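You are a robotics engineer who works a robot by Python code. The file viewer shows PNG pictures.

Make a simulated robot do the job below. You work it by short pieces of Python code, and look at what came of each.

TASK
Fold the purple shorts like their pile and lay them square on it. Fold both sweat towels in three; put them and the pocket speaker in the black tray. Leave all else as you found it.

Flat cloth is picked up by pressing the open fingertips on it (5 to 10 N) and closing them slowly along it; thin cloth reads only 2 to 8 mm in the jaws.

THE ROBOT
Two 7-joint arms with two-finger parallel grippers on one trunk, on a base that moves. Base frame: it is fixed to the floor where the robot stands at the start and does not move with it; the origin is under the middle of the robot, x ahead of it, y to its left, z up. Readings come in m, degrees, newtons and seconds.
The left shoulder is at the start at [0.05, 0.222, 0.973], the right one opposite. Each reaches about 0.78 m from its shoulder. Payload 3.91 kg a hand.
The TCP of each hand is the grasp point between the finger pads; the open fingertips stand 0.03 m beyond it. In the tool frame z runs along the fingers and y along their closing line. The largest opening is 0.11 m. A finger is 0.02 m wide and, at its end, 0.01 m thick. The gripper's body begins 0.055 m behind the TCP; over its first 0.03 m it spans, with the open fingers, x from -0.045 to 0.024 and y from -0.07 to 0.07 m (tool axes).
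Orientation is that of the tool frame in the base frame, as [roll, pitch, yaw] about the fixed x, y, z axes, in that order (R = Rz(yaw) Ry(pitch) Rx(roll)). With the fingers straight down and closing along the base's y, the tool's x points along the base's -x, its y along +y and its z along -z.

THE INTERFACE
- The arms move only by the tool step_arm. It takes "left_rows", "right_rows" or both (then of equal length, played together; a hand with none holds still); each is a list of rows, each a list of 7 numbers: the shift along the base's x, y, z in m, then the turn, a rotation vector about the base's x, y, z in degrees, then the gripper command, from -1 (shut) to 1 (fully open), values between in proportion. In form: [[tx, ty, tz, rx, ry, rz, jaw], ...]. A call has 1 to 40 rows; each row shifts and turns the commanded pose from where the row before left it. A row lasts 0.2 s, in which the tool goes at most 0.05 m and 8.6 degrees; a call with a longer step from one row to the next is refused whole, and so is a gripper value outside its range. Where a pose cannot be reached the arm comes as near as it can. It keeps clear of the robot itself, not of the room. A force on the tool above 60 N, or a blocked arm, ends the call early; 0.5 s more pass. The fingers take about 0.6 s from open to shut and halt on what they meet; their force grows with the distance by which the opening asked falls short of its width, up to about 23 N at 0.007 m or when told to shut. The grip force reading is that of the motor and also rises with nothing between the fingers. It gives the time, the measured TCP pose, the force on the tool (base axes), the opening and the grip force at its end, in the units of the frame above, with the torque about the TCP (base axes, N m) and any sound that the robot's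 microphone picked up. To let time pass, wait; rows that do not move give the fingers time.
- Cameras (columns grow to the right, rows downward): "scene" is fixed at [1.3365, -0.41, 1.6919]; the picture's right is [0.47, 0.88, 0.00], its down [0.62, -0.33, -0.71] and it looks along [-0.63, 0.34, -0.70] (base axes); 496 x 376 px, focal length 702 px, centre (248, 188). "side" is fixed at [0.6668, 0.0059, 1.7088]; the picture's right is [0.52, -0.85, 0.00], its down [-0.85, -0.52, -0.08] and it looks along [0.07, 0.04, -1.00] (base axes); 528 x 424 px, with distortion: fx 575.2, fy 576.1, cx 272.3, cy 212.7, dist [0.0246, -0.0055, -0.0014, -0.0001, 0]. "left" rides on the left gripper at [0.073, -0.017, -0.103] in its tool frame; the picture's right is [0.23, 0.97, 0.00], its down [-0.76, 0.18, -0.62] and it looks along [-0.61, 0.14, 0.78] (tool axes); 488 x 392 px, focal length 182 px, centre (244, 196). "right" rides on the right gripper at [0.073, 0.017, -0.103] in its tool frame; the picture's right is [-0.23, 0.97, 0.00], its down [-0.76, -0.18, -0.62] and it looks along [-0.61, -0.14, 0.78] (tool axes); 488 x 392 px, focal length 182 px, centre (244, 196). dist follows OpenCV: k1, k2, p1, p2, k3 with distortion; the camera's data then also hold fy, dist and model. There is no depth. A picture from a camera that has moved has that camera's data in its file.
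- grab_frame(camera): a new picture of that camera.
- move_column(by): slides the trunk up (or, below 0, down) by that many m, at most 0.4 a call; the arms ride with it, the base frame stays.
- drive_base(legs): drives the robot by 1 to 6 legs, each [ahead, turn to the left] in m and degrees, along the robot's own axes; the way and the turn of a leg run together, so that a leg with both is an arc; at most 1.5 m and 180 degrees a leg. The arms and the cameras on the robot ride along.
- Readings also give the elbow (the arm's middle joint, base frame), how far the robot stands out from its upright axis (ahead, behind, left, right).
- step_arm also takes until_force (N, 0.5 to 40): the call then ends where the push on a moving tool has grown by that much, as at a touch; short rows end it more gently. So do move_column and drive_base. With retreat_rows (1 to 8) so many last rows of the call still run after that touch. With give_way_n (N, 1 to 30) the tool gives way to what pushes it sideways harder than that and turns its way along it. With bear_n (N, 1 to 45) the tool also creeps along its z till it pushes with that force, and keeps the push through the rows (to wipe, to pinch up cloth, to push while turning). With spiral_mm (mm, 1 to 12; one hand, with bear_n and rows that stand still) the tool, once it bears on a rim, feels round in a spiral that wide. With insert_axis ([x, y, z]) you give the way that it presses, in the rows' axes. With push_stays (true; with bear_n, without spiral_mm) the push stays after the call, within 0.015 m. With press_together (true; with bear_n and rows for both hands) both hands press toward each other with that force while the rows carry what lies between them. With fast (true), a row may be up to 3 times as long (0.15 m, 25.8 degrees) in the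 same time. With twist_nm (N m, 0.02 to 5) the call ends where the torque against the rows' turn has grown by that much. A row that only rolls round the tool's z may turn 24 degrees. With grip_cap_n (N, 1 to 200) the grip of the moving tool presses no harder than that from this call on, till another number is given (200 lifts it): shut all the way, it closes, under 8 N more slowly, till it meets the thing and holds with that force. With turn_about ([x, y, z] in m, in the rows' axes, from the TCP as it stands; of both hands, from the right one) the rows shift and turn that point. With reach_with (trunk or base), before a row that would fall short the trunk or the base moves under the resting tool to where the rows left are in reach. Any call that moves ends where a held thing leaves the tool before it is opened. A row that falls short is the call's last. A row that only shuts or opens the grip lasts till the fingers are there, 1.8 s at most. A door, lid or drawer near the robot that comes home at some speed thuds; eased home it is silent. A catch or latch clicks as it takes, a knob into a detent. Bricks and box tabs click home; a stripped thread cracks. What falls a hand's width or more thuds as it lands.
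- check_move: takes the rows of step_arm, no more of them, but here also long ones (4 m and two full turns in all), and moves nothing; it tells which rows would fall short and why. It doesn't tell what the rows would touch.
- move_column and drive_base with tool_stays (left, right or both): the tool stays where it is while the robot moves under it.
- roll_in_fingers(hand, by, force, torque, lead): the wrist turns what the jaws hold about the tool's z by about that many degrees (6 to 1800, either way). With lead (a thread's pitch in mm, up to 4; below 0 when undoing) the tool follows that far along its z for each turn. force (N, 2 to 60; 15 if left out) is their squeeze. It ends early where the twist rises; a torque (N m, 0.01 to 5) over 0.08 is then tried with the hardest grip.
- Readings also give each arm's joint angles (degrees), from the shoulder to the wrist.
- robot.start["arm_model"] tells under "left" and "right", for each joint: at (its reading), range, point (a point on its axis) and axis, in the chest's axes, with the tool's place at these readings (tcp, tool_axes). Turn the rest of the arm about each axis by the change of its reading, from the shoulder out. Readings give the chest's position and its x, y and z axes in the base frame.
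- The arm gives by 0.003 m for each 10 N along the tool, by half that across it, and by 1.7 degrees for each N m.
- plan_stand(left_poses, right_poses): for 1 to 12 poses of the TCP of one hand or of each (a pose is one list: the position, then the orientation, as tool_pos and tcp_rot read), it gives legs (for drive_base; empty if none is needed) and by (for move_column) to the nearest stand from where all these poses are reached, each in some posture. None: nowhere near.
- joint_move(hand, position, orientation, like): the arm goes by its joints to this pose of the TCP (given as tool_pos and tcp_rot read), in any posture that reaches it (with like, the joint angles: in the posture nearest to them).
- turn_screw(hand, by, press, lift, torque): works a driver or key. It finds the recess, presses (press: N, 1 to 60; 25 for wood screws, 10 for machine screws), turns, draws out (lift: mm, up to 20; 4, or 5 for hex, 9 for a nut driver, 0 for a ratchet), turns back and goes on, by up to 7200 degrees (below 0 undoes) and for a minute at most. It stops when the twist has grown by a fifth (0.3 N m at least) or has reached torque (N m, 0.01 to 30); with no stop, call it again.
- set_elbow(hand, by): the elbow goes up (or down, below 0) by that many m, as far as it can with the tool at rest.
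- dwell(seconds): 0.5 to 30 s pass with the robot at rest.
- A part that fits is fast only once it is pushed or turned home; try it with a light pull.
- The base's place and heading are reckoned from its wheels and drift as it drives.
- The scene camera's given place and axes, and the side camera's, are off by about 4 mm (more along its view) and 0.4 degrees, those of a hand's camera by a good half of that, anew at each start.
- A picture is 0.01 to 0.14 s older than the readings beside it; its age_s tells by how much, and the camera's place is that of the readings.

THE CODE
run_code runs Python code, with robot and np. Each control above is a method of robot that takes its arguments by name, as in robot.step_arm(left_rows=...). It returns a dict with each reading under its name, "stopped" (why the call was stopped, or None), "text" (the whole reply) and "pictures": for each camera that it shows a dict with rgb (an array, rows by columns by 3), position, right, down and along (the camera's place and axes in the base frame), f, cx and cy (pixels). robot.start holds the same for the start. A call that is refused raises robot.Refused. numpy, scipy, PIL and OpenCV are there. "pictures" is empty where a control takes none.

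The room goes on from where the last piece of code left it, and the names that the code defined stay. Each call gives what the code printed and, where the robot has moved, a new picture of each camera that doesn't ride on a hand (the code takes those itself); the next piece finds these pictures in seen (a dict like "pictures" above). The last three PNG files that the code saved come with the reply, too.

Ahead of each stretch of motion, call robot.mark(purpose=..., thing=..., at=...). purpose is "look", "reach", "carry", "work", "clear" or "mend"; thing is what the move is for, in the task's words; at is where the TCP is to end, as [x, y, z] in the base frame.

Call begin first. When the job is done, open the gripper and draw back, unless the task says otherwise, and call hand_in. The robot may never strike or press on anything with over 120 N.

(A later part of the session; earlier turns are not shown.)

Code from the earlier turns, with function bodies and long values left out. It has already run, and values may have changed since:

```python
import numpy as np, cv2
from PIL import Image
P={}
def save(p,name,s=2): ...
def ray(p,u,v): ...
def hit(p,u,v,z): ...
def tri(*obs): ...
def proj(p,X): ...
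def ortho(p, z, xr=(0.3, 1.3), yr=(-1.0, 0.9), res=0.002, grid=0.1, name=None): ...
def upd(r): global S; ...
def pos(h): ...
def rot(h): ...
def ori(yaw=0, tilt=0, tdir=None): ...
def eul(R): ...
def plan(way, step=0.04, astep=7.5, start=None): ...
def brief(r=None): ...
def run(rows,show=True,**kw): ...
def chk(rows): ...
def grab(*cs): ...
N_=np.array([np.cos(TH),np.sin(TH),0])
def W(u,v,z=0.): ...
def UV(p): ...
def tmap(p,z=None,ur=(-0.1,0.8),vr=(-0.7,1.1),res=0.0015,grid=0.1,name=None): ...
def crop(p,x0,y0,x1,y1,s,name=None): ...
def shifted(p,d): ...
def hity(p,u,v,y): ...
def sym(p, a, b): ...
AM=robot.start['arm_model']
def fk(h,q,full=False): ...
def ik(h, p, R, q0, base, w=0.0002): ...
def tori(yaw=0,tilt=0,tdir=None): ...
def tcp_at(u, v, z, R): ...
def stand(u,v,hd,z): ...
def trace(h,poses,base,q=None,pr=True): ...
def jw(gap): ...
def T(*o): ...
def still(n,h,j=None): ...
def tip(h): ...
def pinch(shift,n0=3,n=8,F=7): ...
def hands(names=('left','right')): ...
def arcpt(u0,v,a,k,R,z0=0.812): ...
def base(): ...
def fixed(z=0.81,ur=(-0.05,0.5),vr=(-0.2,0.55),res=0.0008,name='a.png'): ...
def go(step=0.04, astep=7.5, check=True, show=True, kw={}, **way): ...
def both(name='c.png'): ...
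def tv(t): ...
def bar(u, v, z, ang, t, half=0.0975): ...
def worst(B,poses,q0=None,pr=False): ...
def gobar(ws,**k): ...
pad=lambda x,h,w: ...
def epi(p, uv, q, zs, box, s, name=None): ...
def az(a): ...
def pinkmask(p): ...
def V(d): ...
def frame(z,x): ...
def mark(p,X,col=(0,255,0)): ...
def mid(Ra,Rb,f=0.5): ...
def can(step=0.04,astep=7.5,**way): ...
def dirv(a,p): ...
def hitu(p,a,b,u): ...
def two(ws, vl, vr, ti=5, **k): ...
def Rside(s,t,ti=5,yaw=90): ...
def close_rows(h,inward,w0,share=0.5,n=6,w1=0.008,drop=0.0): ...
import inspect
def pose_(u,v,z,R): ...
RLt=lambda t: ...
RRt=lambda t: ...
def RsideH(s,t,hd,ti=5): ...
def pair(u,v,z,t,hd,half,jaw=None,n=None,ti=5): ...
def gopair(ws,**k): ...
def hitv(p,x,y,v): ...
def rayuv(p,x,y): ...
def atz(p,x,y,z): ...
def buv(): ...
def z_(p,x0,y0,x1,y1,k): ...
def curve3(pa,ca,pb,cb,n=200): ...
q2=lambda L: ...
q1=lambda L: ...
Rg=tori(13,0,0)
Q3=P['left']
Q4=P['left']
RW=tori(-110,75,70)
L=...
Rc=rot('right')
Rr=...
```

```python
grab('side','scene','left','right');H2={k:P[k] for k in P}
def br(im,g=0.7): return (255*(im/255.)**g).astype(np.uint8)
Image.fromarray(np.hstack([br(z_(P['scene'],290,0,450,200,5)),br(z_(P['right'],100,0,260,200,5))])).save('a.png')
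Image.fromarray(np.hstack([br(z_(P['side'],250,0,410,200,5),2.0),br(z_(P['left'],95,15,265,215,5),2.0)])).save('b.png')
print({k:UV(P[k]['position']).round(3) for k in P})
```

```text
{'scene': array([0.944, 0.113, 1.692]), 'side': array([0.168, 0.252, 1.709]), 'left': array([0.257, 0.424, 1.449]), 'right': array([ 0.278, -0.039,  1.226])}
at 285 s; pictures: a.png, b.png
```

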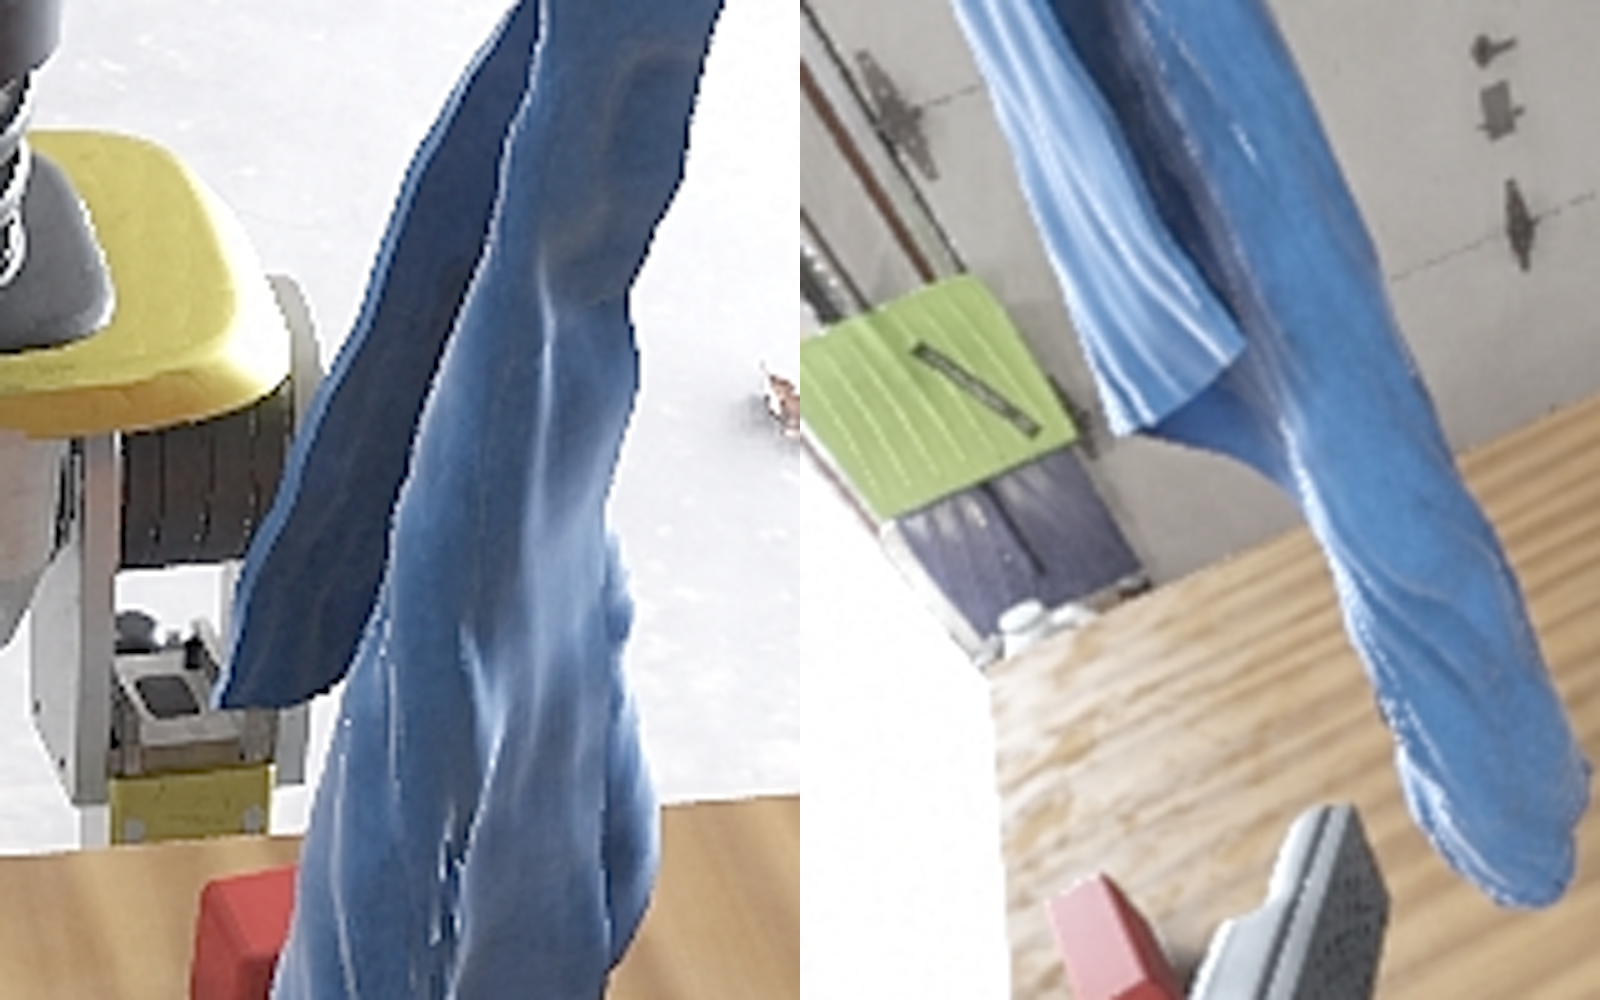

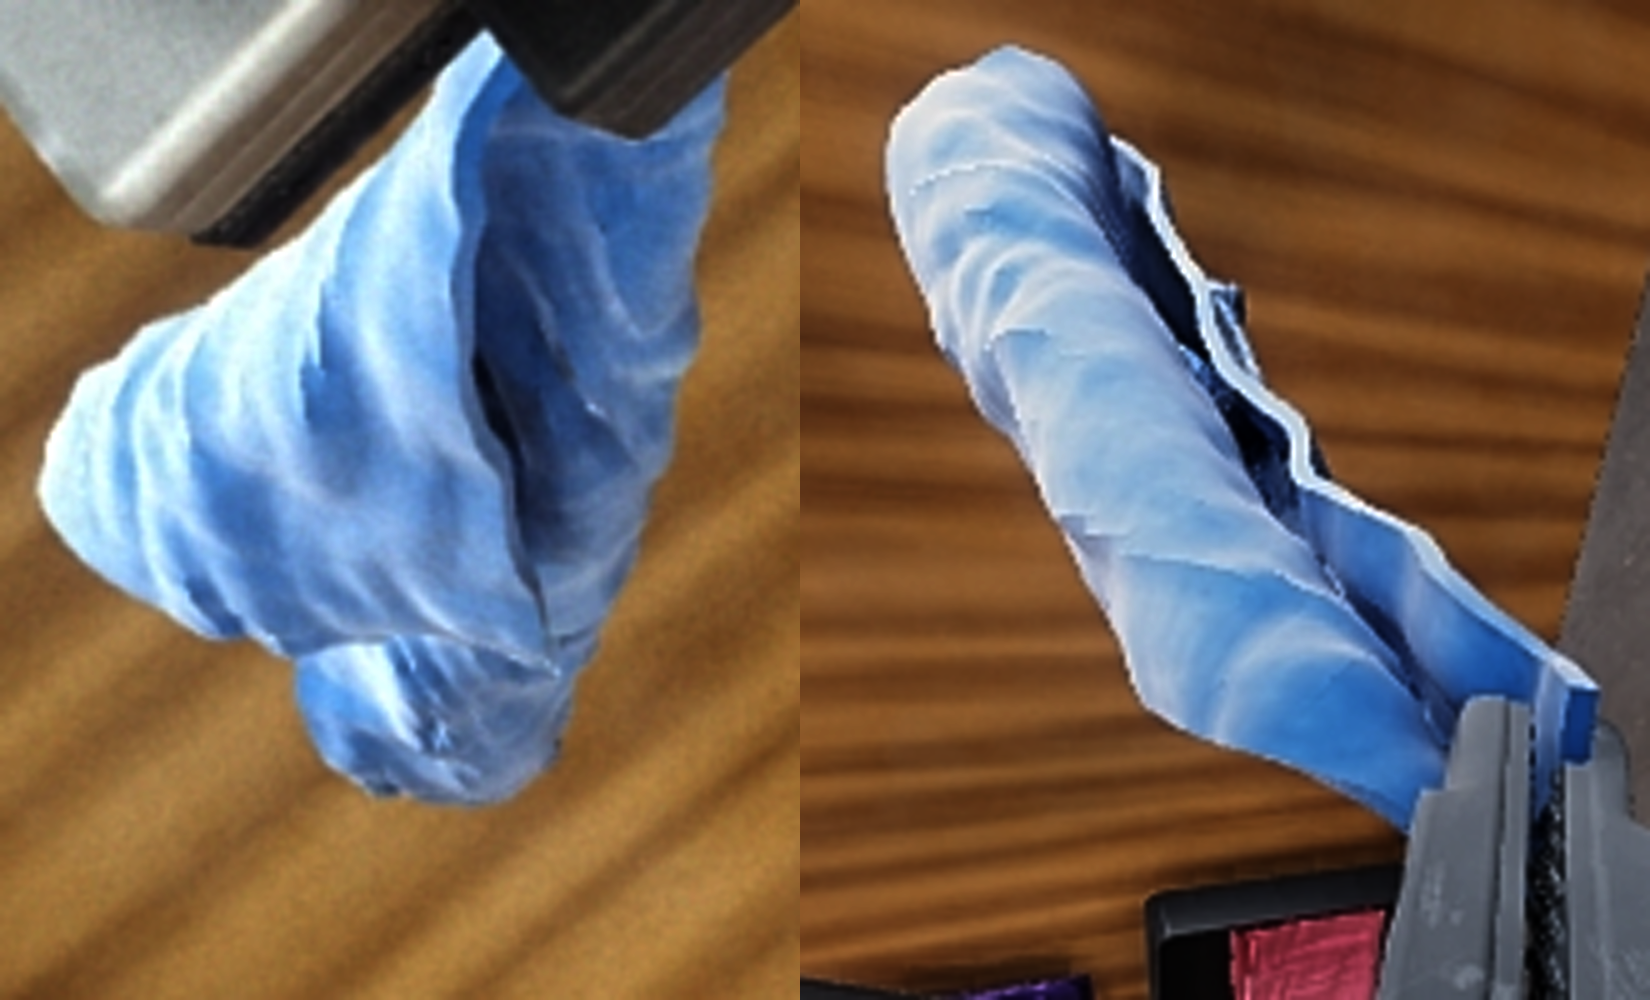

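```python
grab('side','scene','left','right');H3={k:P[k] for k in P}
Image.fromarray(np.hstack([br(z_(P['scene'],290,0,450,200,4)),br(z_(P['right'],100,0,260,200,4)),br(z_(P['side'],250,0,410,200,4),2.0)])).save('a.png')
sc=lambda x,y:(H2['scene'],290+x/5-.4,y/5-.4);rg=lambda x,y:(H2['right'],100+(x-800)/5-.4,y/5-.4);sd=lambda x,y:(H2['side'],250+x/5-.4,y/5-.4)
print(T(sc(217,705),sd(555,675),rg(1246,345)))
print(T(sc(217,705),sd(555,675)));print(T(sd(555,675),rg(1246,345)))
for k in ('scene','side','right'): print(k,np.abs(H3[k]['rgb'].astype(int)-H2[k]['rgb']).mean())
brief()
```

```text
(array([0.3122, 0.2941, 1.1357]), [0.0056, 0.0045, 0.0034])
(array([0.3138, 0.2939, 1.1336]), [0.0046, 0.0046])
(array([0.3117, 0.2982, 1.1372]), [0.002, 0.002])
scene 4.141288106268588
side 3.23474574757004
right 13.381137085981933
left [0.8444 0.0412 1.3666] [151.7, 0.0, 68.4] F [-0.6, -1.6, 0.0] gap 0.0032 gf 18.7 q [127.1, 18.6, -81.6, 80.0, 96.8, -101.6, -28.7] el [0.75, 0.334, 1.408]
right [ 0.7022 -0.2341  1.1282] [-180.0, -75.0, 47.9] F [2.2, 2.8, -0.3] gap 0.0432 gf 0.1 q [63.7, 85.9, -73.0, 109.3, -18.0, 43.9, -86.1] el [0.294, -0.368, 1.219]
base [0.3851, 0.1474, -19.9] chest [0.3865, 0.1487, 1.2321] out [0.49, 0.29, 0.36, 0.58] t 279.6 stopped None
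at 289 s; pictures: a.png
```

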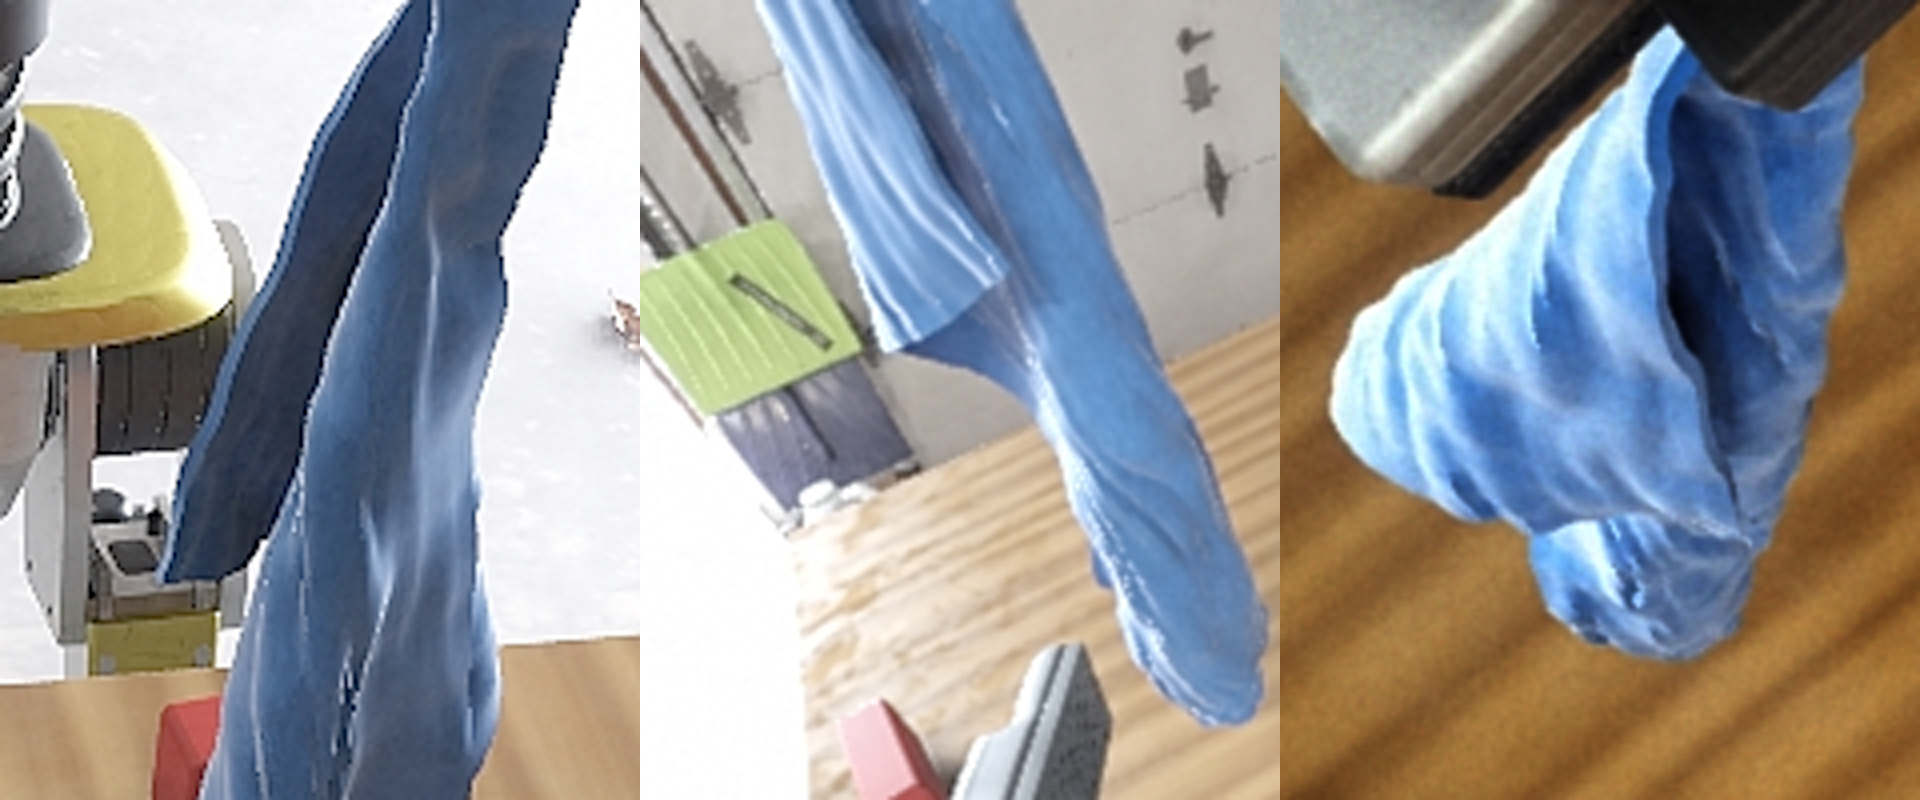

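```python
sd=lambda L:[(250+(x-1280)/4-.38,y/4-.38) for x,y in L];rg=lambda L:[(100+(x-640)/4-.38,y/4-.38) for x,y in L];sc=lambda L:[(290+x/4-.38,y/4-.38) for x,y in L]
print(T((H3['side'],*sd([(1752,547)])[0]),(H3['right'],*rg([(1007,272)])[0])),T((H3['scene'],*sc([(161,582)])[0]),(H3['right'],*rg([(1007,272)])[0])))
for o in curve3(H3['right'],rg([(1007,272),(985,292),(950,320),(915,343),(885,350)]),H3['side'],sd([(1752,547),(1715,530),(1665,518),(1610,520),(1560,530),(1525,535),(1490,520),(1400,490),(1335,420)])): print('long',o)
for o in curve3(H3['side'],sd([(1735,520),(1725,465),(1700,390),(1668,330),(1660,250),(1662,150)]),H3['right'],rg([(1007,272),(985,240),(950,195),(920,130),(890,75),(850,20),(840,0)])): print('short',o)
for o in curve3(H3['right'],rg([(1007,272),(985,240),(950,195),(920,130),(890,75),(850,20)]),H3['scene'],sc([(161,582),(178,520),(182,470),(215,400),(255,310),(290,220),(320,140),(370,60),(415,0)])): print('short2',o)
print('bottom',T((H3['right'],*rg([(1228,725)])[0]),(H3['side'],*sd([(1680,655)])[0])))
```

```text
(array([0.3156, 0.2924, 1.1386]), [0.0023, 0.0023]) (array([0.3159, 0.2857, 1.1355]), [0.0053, 0.0053])
long (array([0.314, 0.301, 1.136]), np.float64(0.0001))
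long (array([0.304, 0.315, 1.129]), np.float64(0.0002))
long (array([0.287, 0.326, 1.122]), np.float64(0.0002))
long (array([0.269, 0.349, 1.112]), np.float64(0.0002))
long (array([0.258, 0.363, 1.111]), np.float64(0.0053))
short (array([0.303, 0.296, 1.196]), np.float64(0.0016))
short (array([0.306, 0.307, 1.196]), np.float64(0.0068))
short (array([0.304, 0.322, 1.215]), np.float64(0.0117))
short (array([0.306, 0.336, 1.214]), np.float64(0.0134))
short (array([0.311, 0.352, 1.215]), np.float64(0.0218))
short (array([0.318, 0.368, 1.217]), np.float64(0.0343))
short2 (array([0.313, 0.288, 1.139]), np.float64(0.0003))
short2 (array([0.31, 0.29, 1.15]), np.float64(0.0001))
short2 (array([0.305, 0.292, 1.165]), np.float64(0.0002))
short2 (array([0.304, 0.297, 1.182]), np.float64(0.0002))
short2 (array([0.302, 0.302, 1.196]), np.float64(0.0003))
short2 (array([0.298, 0.308, 1.209]), np.float64(0.0))
bottom (array([0.344 , 0.2963, 0.8493]), [0.0031, 0.0031])
at 289 s; pictures: none, as the robot has not moved
```

```python
print(AM['right']['range'])
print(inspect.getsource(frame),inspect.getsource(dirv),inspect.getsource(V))
B=np.array([0.313,0.294,1.136]);s_=np.array([-0.2,0.15,0.97])
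a_,p_=np.radians(118),np.radians(16)
d_=np.array([np.cos(a_)*np.cos(p_),np.sin(a_)*np.cos(p_),-np.sin(p_)])
Rg=frame(dirv(118,16),(-0.2,0.15,0.97))
print([UV(W(0,0,0)+Rg.apply(e)).round(2) for e in np.eye(3)])
G=B+0.022*s_+0.026*d_
pre=G-0.07*d_
print(G,pre)
print(can(right=[(tuple(pre),Rg,jw(0.04)),(tuple(G),Rg,None)]))
trace('right',[pose_(*pre,Rg),pose_(*G,Rg)],base())
```

```text
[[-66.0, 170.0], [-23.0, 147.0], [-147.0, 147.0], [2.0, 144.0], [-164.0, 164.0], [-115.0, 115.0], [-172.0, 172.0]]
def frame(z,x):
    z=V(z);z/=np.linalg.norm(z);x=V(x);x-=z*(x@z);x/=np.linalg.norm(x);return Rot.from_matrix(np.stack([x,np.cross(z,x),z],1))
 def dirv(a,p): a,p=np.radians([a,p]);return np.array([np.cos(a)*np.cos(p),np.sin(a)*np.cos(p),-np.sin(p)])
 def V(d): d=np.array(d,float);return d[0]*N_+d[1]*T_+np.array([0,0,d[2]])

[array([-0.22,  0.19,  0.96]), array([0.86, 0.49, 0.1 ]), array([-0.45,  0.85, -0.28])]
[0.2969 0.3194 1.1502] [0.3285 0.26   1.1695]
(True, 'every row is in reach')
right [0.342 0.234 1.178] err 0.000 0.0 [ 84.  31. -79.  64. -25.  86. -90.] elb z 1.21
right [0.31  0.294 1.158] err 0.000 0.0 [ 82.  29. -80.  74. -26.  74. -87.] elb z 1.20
at 291 s; pictures: scene, side
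```

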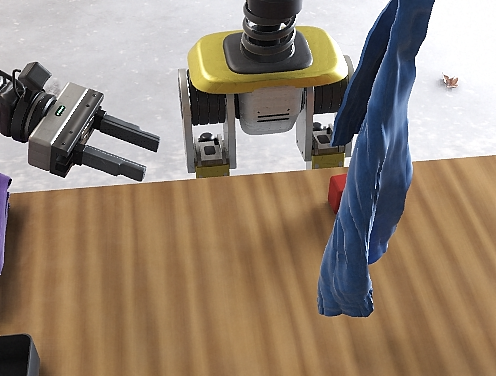

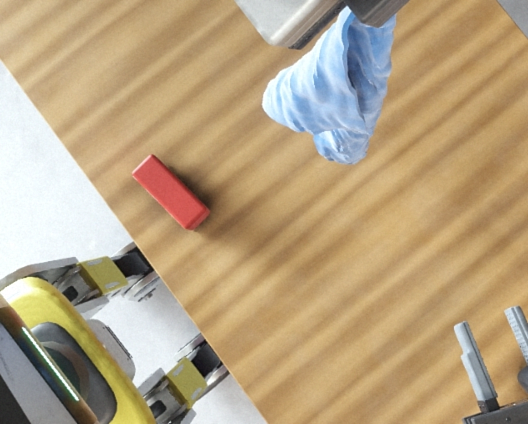

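```python
Rg=frame(dirv(124,15),(-0.2,0.15,0.97));d_=dirv(124,15)
G=B+0.022*s_+0.026*d_;pre=G-0.068*d_
robot.mark(purpose="reach",thing="blue sweat towel",at=list(W(*(G-0.03*d_))))
r=go(right=[((0.335,0.19,1.16),mid(rot('right'),Rg,0.7),jw(0.042)),(tuple(pre),Rg,jw(0.04))],step=0.03)
grab('side','scene','left','right');H4={k:P[k] for k in P}
Image.fromarray(np.hstack([br(z_(P['right'],130,0,370,240,4)),br(z_(P['side'],230,0,470,240,4),1.5)])).save('a.png')
for k,x0 in (('right',130),('side',230)): print(k,(np.array(proj(P[k],W(*B)))-[x0,0])*4,(np.array(proj(P[k],W(*G)))-[x0,0])*4)
```

```text
left [0.8446 0.0412 1.367 ] [151.7, 0.1, 68.4] F [-0.4, -0.8, -1.0] gap 0.0032 gf 18.3 q [127.0, 18.6, -81.5, 79.9, 96.7, -101.7, -28.8] el [0.75, 0.334, 1.408]
right [ 0.8291 -0.0707  1.177 ] [162.7, -74.3, 120.8] F [-0.8, -0.4, 1.7] gap 0.0403 gf 0.1 q [82.1, 24.1, -73.4, 53.7, -28.2, 96.4, -89.9] el [0.583, -0.27, 1.199]
base [0.3851, 0.1474, -19.9] chest [0.3863, 0.1486, 1.232] out [0.64, 0.29, 0.36, 0.4] t 293.1 stopped None
tips [0.3347 0.3505 1.3406] [0.331  0.2647 1.1692]
right [475.4856 663.4506] [458.0528 551.0459]
side [529.2536 554.4867] [419.2879 508.9513]
at 294 s; pictures: scene, side, a.png
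```

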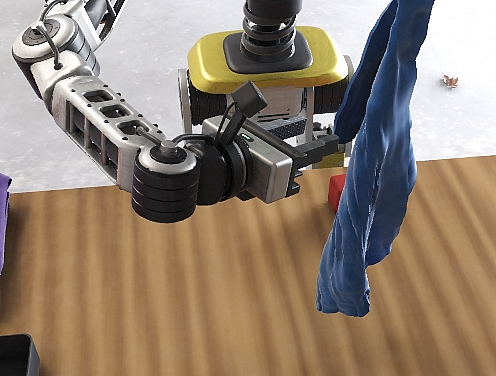

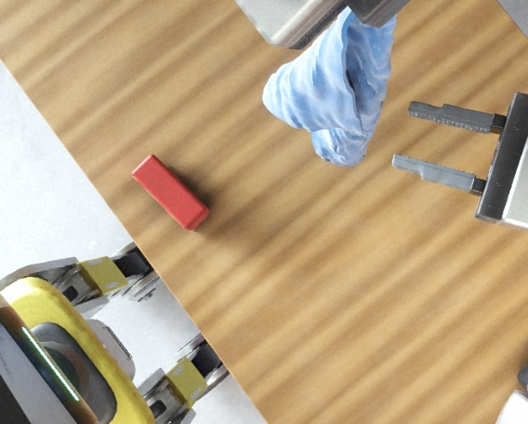

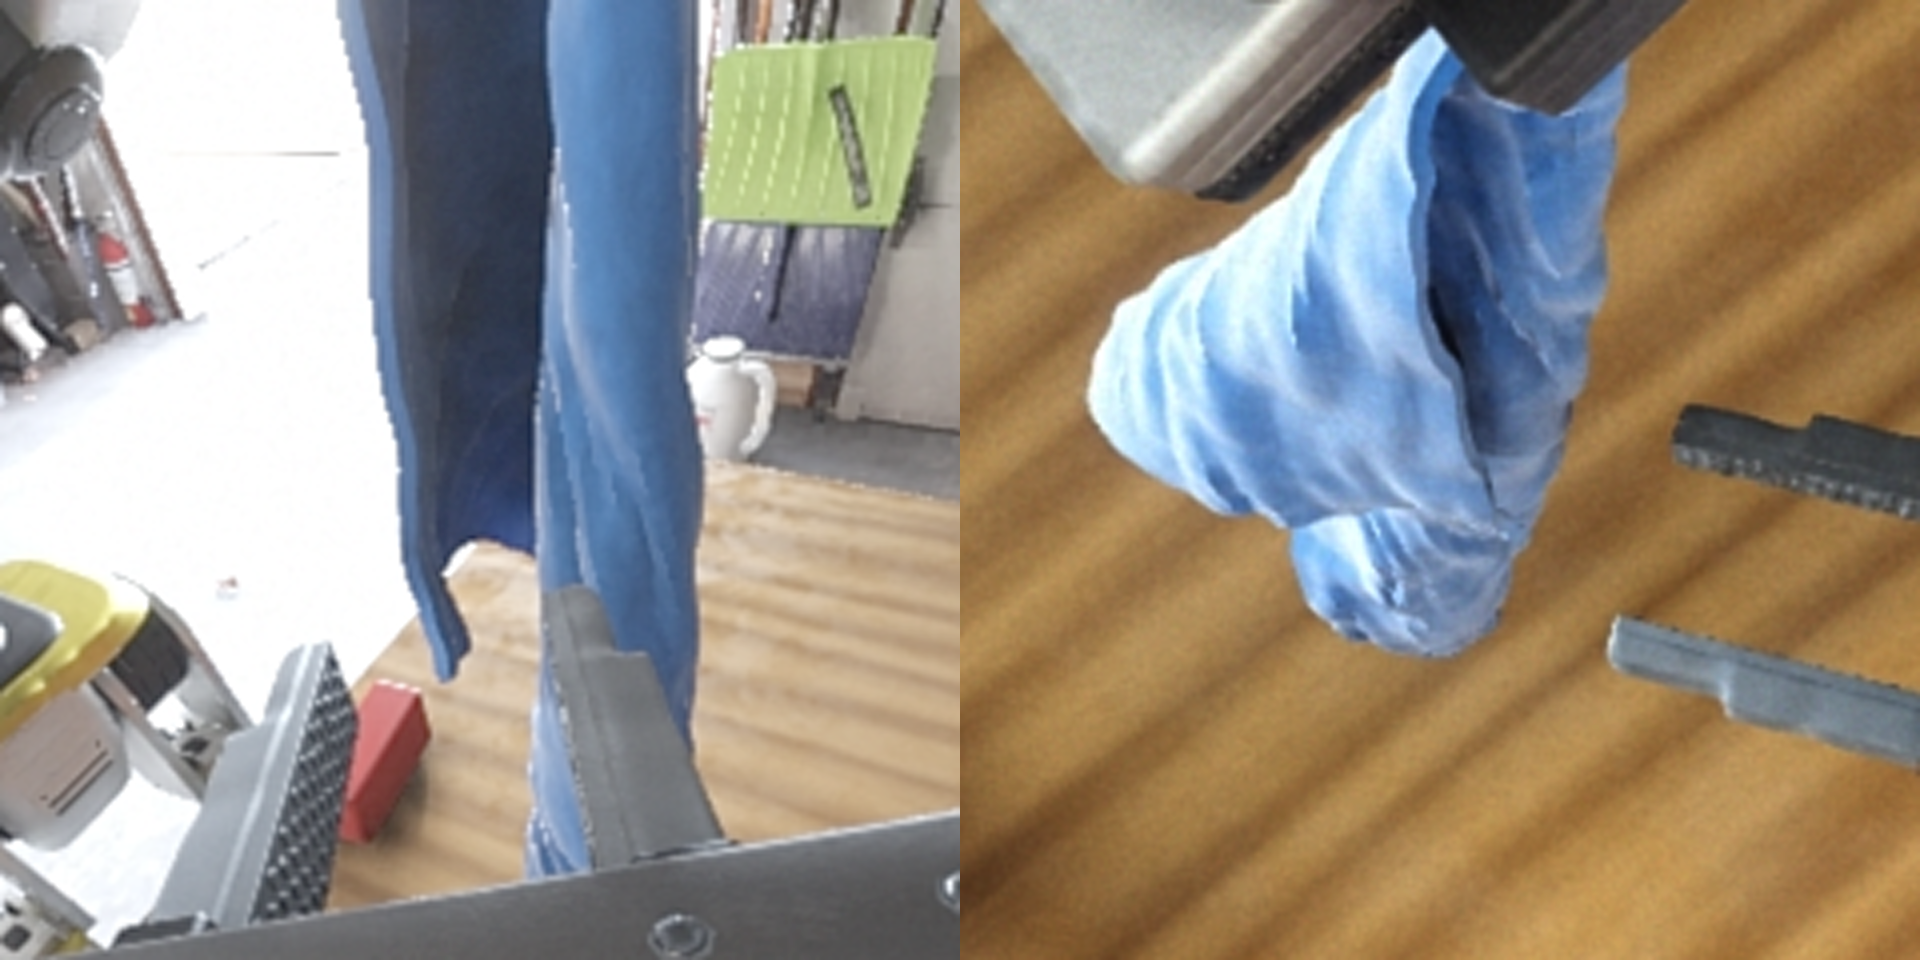

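```python
pr_=np.array(proj(P['side'],W(*tip('right'))));print(pr_)
off=pr_-np.array([230+686/4-.38,540/4-.38]);print(off)
cs=np.array([230+(1510-960)/4-.38,540/4-.38])+off
rr_=(H4['right'],130+446/4-.38,682/4-.38)
print(T(rr_,(H4['side'],*cs)),T(rr_,(H3['right'],*rg([(1007,272)])[0])))
# short edge in the hand picture
for x,y in ((446,682),(435,620),(415,560),(405,480),(385,380)):
    a,d=rayuv(H4['right'],130+x/4,y/4)
    n=V(dirv(124,0));t=(W(0.308,0.296,0)-a)@n/(d@n);print(UV(a+t*d).round(3))
```

```text
[401.7073 144.4737]
[0.5873 9.8537]
(array([0.3117, 0.2843, 1.1393]), [0.0019, 0.0019]) (array([0.3121, 0.2811, 1.1411]), [0.0001, 0.0001])
[0.303 0.292 1.126]
[0.303 0.293 1.149]
[0.302 0.292 1.168]
[0.303 0.293 1.189]
[0.303 0.293 1.21 ]
at 294 s; pictures: none, as the robot has not moved
```

```python
G=np.array([0.2915,0.3045,1.155])
robot.mark(purpose="reach",thing="blue sweat towel",at=list(W(*(G-0.03*d_))))
r=go(right=[(tuple(G-0.032*d_),None,jw(0.034),2),(tuple(G),None,jw(0.032),3),(None,None,jw(0.01),2),(None,None,-1,2)])
grab('side','scene','left','right');H5={k:P[k] for k in P}
Image.fromarray(np.hstack([br(z_(P['right'],130,0,370,240,4)),br(z_(P['side'],230,0,470,240,4),1.5)])).save('a.png')
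```

```text
left [0.8446 0.0412 1.3669] [151.7, 0.1, 68.4] F [-1.2, -2.2, -0.2] gap 0.0032 gf 18.6 q [127.1, 18.5, -81.5, 79.7, 96.7, -101.7, -28.8] el [0.75, 0.334, 1.408]
right [ 0.8071 -0.0195  1.162 ] [162.5, -74.3, 120.7] F [1.0, 0.0, 2.4] gap 0.0043 gf 3.7 q [79.8, 27.1, -75.8, 69.2, -27.7, 83.8, -87.4] el [0.571, -0.281, 1.188]
base [0.3851, 0.1474, -19.9] chest [0.3864, 0.1486, 1.2313] out [0.6, 0.29, 0.36, 0.41] t 301.3 stopped None
tips [0.3347 0.3505 1.3405] [0.2918 0.3043 1.1543]
at 301 s; pictures: scene, side, a.png
```

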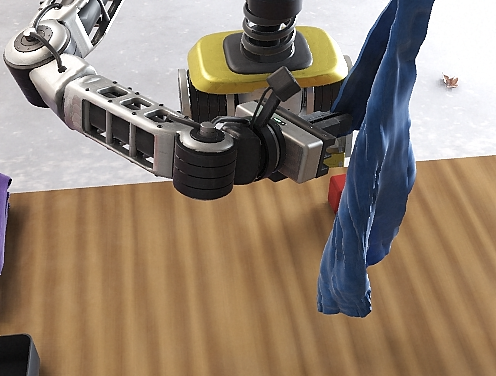

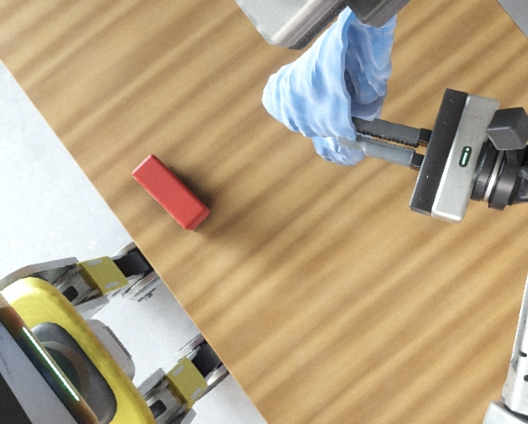

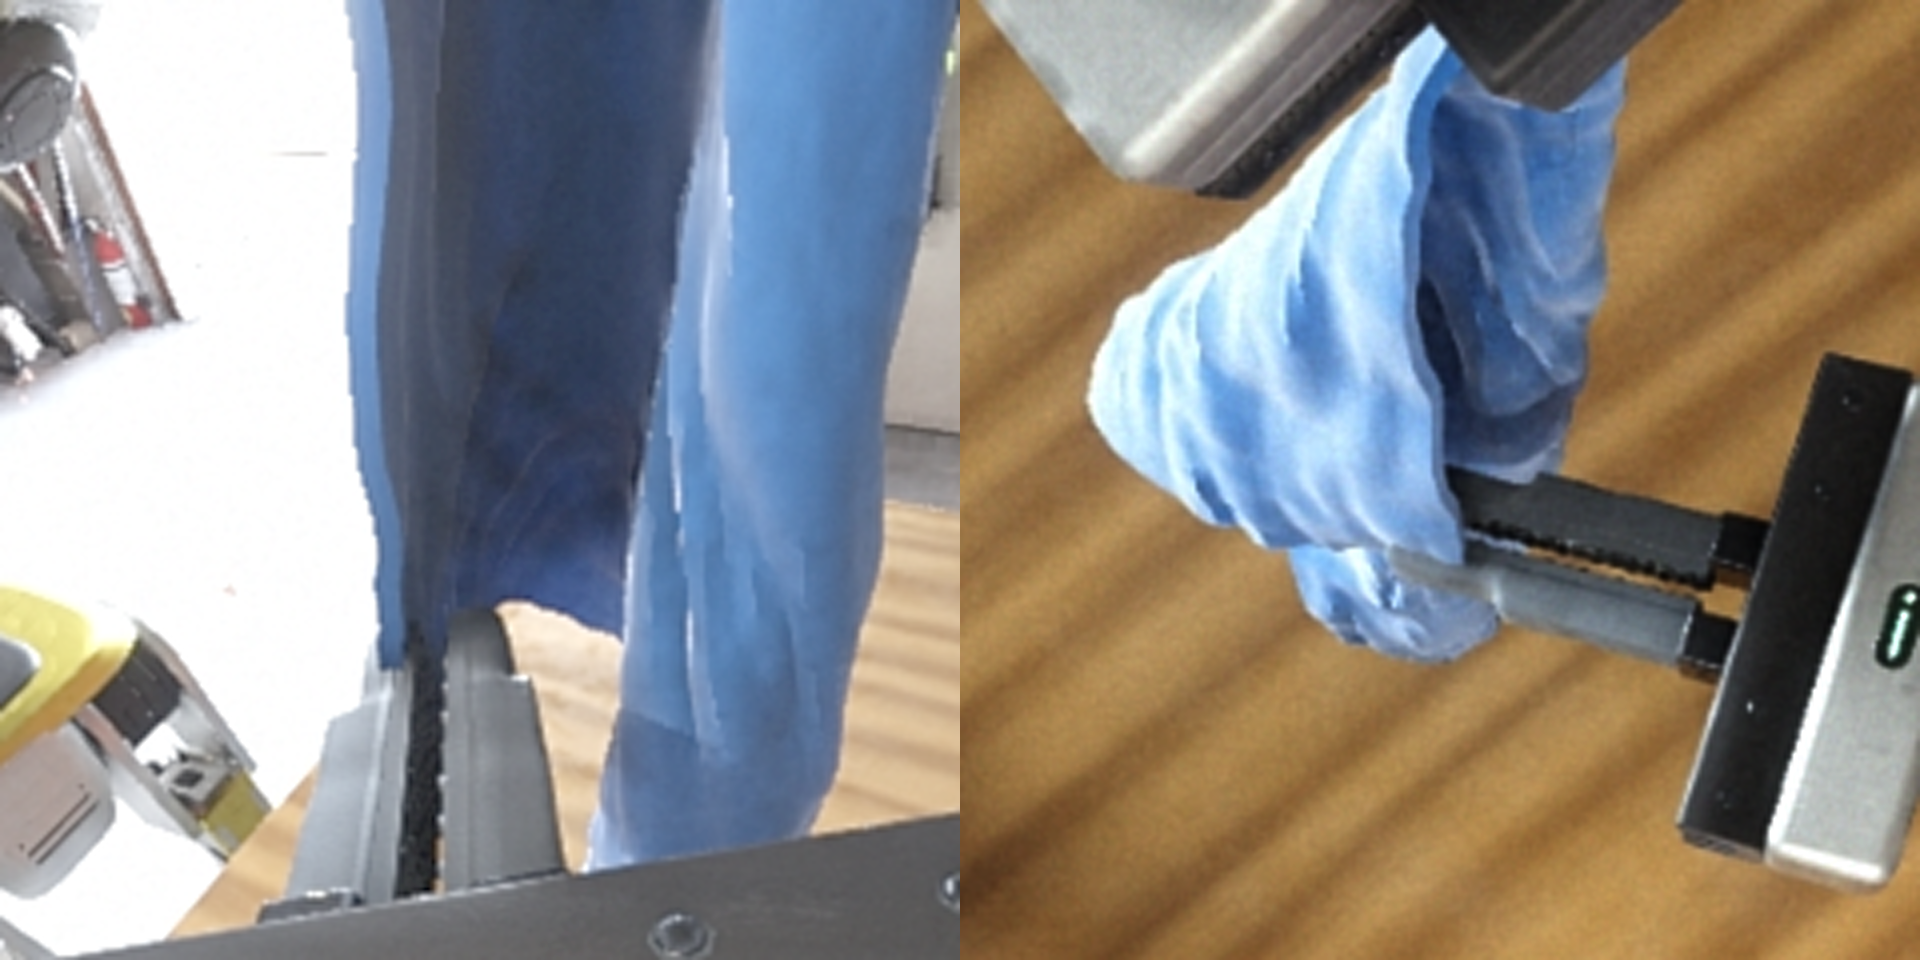

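```python
robot.mark(purpose="work",thing="blue sweat towel",at=list(W(0.47,0.21,1.325)))
RL=lambda t,ti=5:Rside(1,t,ti,-90);RR=lambda t,ti=5:Rside(-1,t,ti,90)
Ra=rot('right');Rl=rot('left')
L=[(None,None,-1,1),((0.345,0.348,1.34),Rl,-1),((0.38,0.338,1.333),mid(Rl,RL(36),0.3),-1),((0.43,0.328,1.318),mid(Rl,RL(36),0.7),-1),((0.485,0.32,1.30),RL(36),-1)]
Rr=[(None,None,-1,1),((0.311,0.240,1.178),mid(Ra,RR(36),0.3),-1),((0.359,0.163,1.226),mid(Ra,RR(36),0.6),-1),((0.424,0.120,1.276),mid(Ra,RR(36),0.85),-1),((0.485,0.102,1.30),RR(36),-1)]
r=go(left=L,right=Rr,step=0.028,astep=7)
grab('side','scene','left','right')
both('b.png')
```

```text
left [ 0.9704 -0.0386  1.3246] [144.0, 3.7, 65.0] F [-0.9, -3.3, -1.1] gap 0.0032 gf 19.1 q [116.8, 5.8, -86.1, 50.9, 85.5, -82.5, -47.3] el [0.762, 0.259, 1.367]
right [ 0.8881 -0.2463  1.325 ] [143.8, -3.9, 71.1] F [0.4, -1.1, -1.5] gap 0.0041 gf 4.0 q [121.3, 32.2, -94.2, 67.8, -88.2, 80.0, -53.1] el [0.521, -0.287, 1.367]
base [0.3851, 0.1474, -19.9] chest [0.3861, 0.1489, 1.2316] out [0.64, 0.29, 0.3, 0.43] t 305.1 stopped None
tips [0.4844 0.3204 1.3004] [0.4848 0.102  1.3008]
at 306 s; pictures: scene, side, b.png
```

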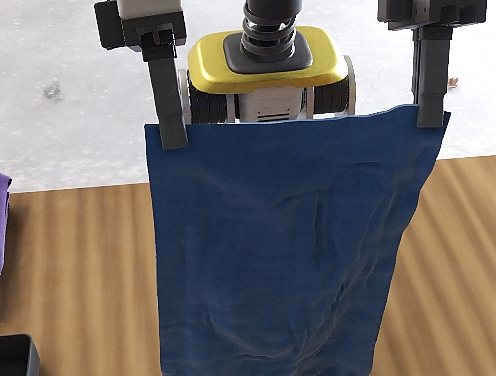

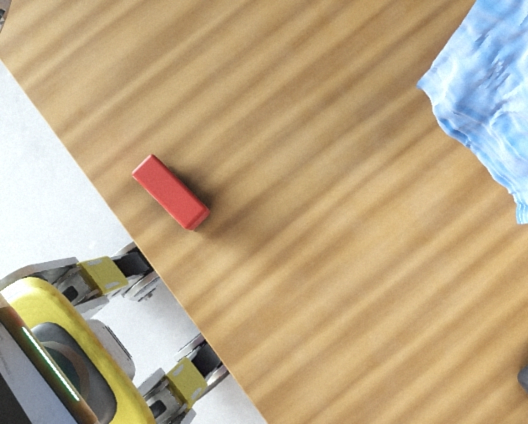

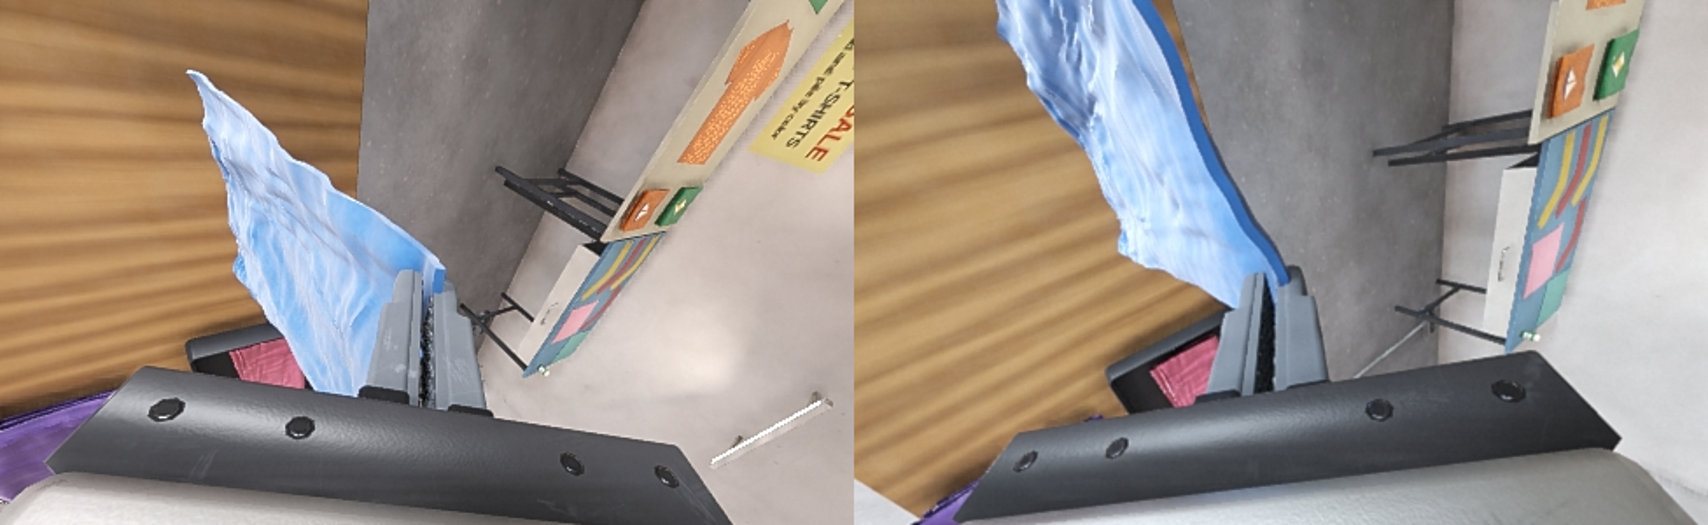

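```python
grab('side','scene','left','right');H6={k:P[k] for k in P}
Image.fromarray(np.hstack([br(z_(P['side'],368,0,528,260,4),1.5),br(z_(P['left'],80,0,280,260,4),1.5),br(z_(P['right'],60,0,260,260,4),1.5)])).save('a.png')
def atu(p,x,y,u):
    a,d=rayuv(p,x,y);A=UV(a);D=UV(a+d)-A;return A+D*(u-A[0])/D[0]
print(atu(P['scene'],146,125,0.474),atu(P['scene'],451,113,0.476),atu(P['scene'],175,148,0.488),atu(P['scene'],430,127,0.488))
print(T((P['side'],419,84),(P['left'],188/1.75,70/1.75)))
```

```text
[0.474  0.0793 1.3092] [0.476  0.3489 1.2995] [0.488  0.1023 1.2931] [0.488  0.3268 1.2953]
(array([0.4515, 0.3287, 0.9636]), [0.0124, 0.0124])
at 311 s; pictures: none, as the robot has not moved
```

View /tmp/a.png

```text
The path /tmp/a.png does not exist. Please provide a valid path.
```

```python
grab('side','scene','left','right');H6={k:P[k] for k in P}
Image.fromarray(np.hstack([br(z_(P['side'],368,0,528,260,3),1.5),br(z_(P['left'],80,0,280,260,3),1.5),br(z_(P['right'],60,0,260,260,3),1.5)])).save('zz.png')
```

```text
at 311 s; pictures: zz.png
```

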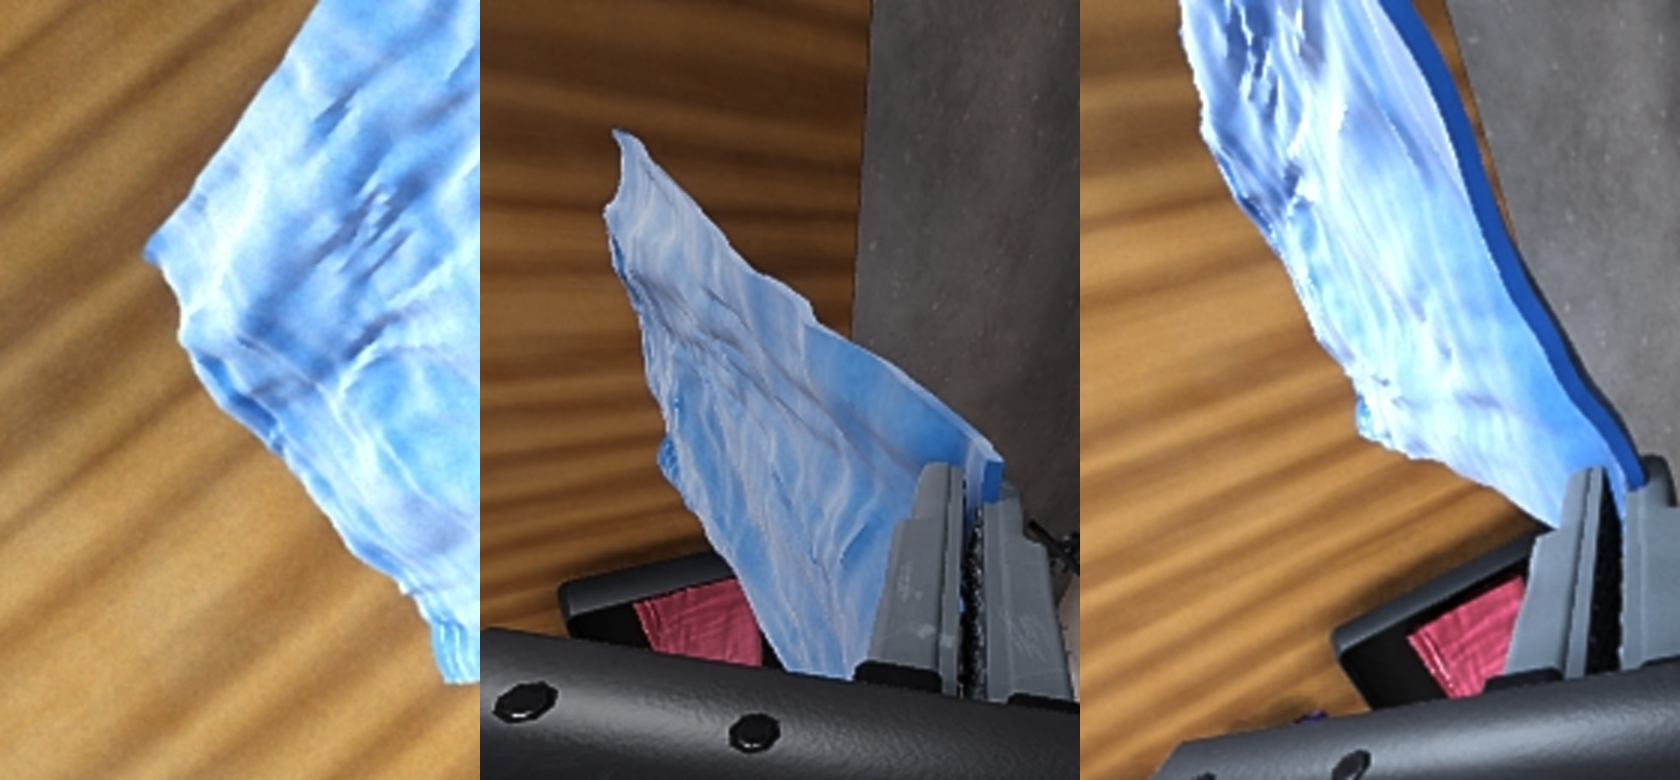

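```python
print(T((H6['side'],417+0.5,83+6),(H6['left'],125,43)))
print(T((H6['side'],516+0.5,228+6),(H6['left'],139.3,154)),T((H6['right'],153.3,144),(H6['left'],139.3,154)),T((H6['side'],516+0.5,228+6),(H6['right'],153.3,144)))
S_=upd(robot.dwell(seconds=0.5)) if False else None
```

```text
(array([0.4822, 0.324 , 0.8858]), [0.0029, 0.0029])
(array([0.4696, 0.0703, 0.878 ]), [0.0012, 0.0012]) (array([0.4698, 0.0704, 0.8768]), [0.0011, 0.0011]) (array([0.4705, 0.0703, 0.8788]), [0.0005, 0.0005])
at 311 s; pictures: none, as the robot has not moved
```

```python
def twoB(ws,half=0.1095,**k):
    # ws: (u,vc,z,tilt[,jaw[,rows]])
    L=[((w[0],w[1]+half,w[2]),RL(w[3]),*(w[4:] if len(w)>4 else (None,))) for w in ws]
    Rr=[((w[0],w[1]-half,w[2]),RR(w[3]),*(w[4:] if len(w)>4 else (None,))) for w in ws]
    return go(left=L,right=Rr,**k)
robot.mark(purpose="work",thing="blue sweat towel",at=list(W(0.155,0.2,0.995)))
r=upd(robot.move_column(by=-0.07));print(tip('left'),tip('right'))
r=twoB([(0.43,0.209,1.226,32),(0.36,0.206,1.175,25),(0.28,0.203,1.095,16),(0.21,0.201,1.02,8),(0.155,0.20,0.965,0)],step=0.028)
grab('side','scene','left','right')
fixed(0.803,(0.05,0.55),(-0.05,0.5),0.0008)
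both('b.png')
```

```text
[0.4844 0.32   1.231 ] [0.4848 0.1027 1.2314]
left [0.6765 0.0669 0.9941] [179.9, 4.8, 68.5] F [1.4, -0.1, 0.4] gap 0.0032 gf 18.8 q [97.9, 24.0, -92.9, 123.6, 95.5, -81.5, 7.8] el [0.805, 0.343, 1.2]
right [ 0.5935 -0.1423  0.9941] [179.9, -4.8, 68.1] F [-0.5, -1.7, 1.4] gap 0.0041 gf 3.4 q [108.6, 65.7, -104.9, 138.7, -82.1, 81.1, -16.4] el [0.394, -0.371, 1.202]
base [0.3851, 0.1474, -19.9] chest [0.3863, 0.1486, 1.1625] out [0.38, 0.29, 0.38, 0.55] t 316.0 stopped None
tips [0.1549 0.3098 0.9642] [0.1551 0.0897 0.9642]
at 317 s; pictures: scene, side, a.png, b.png
```

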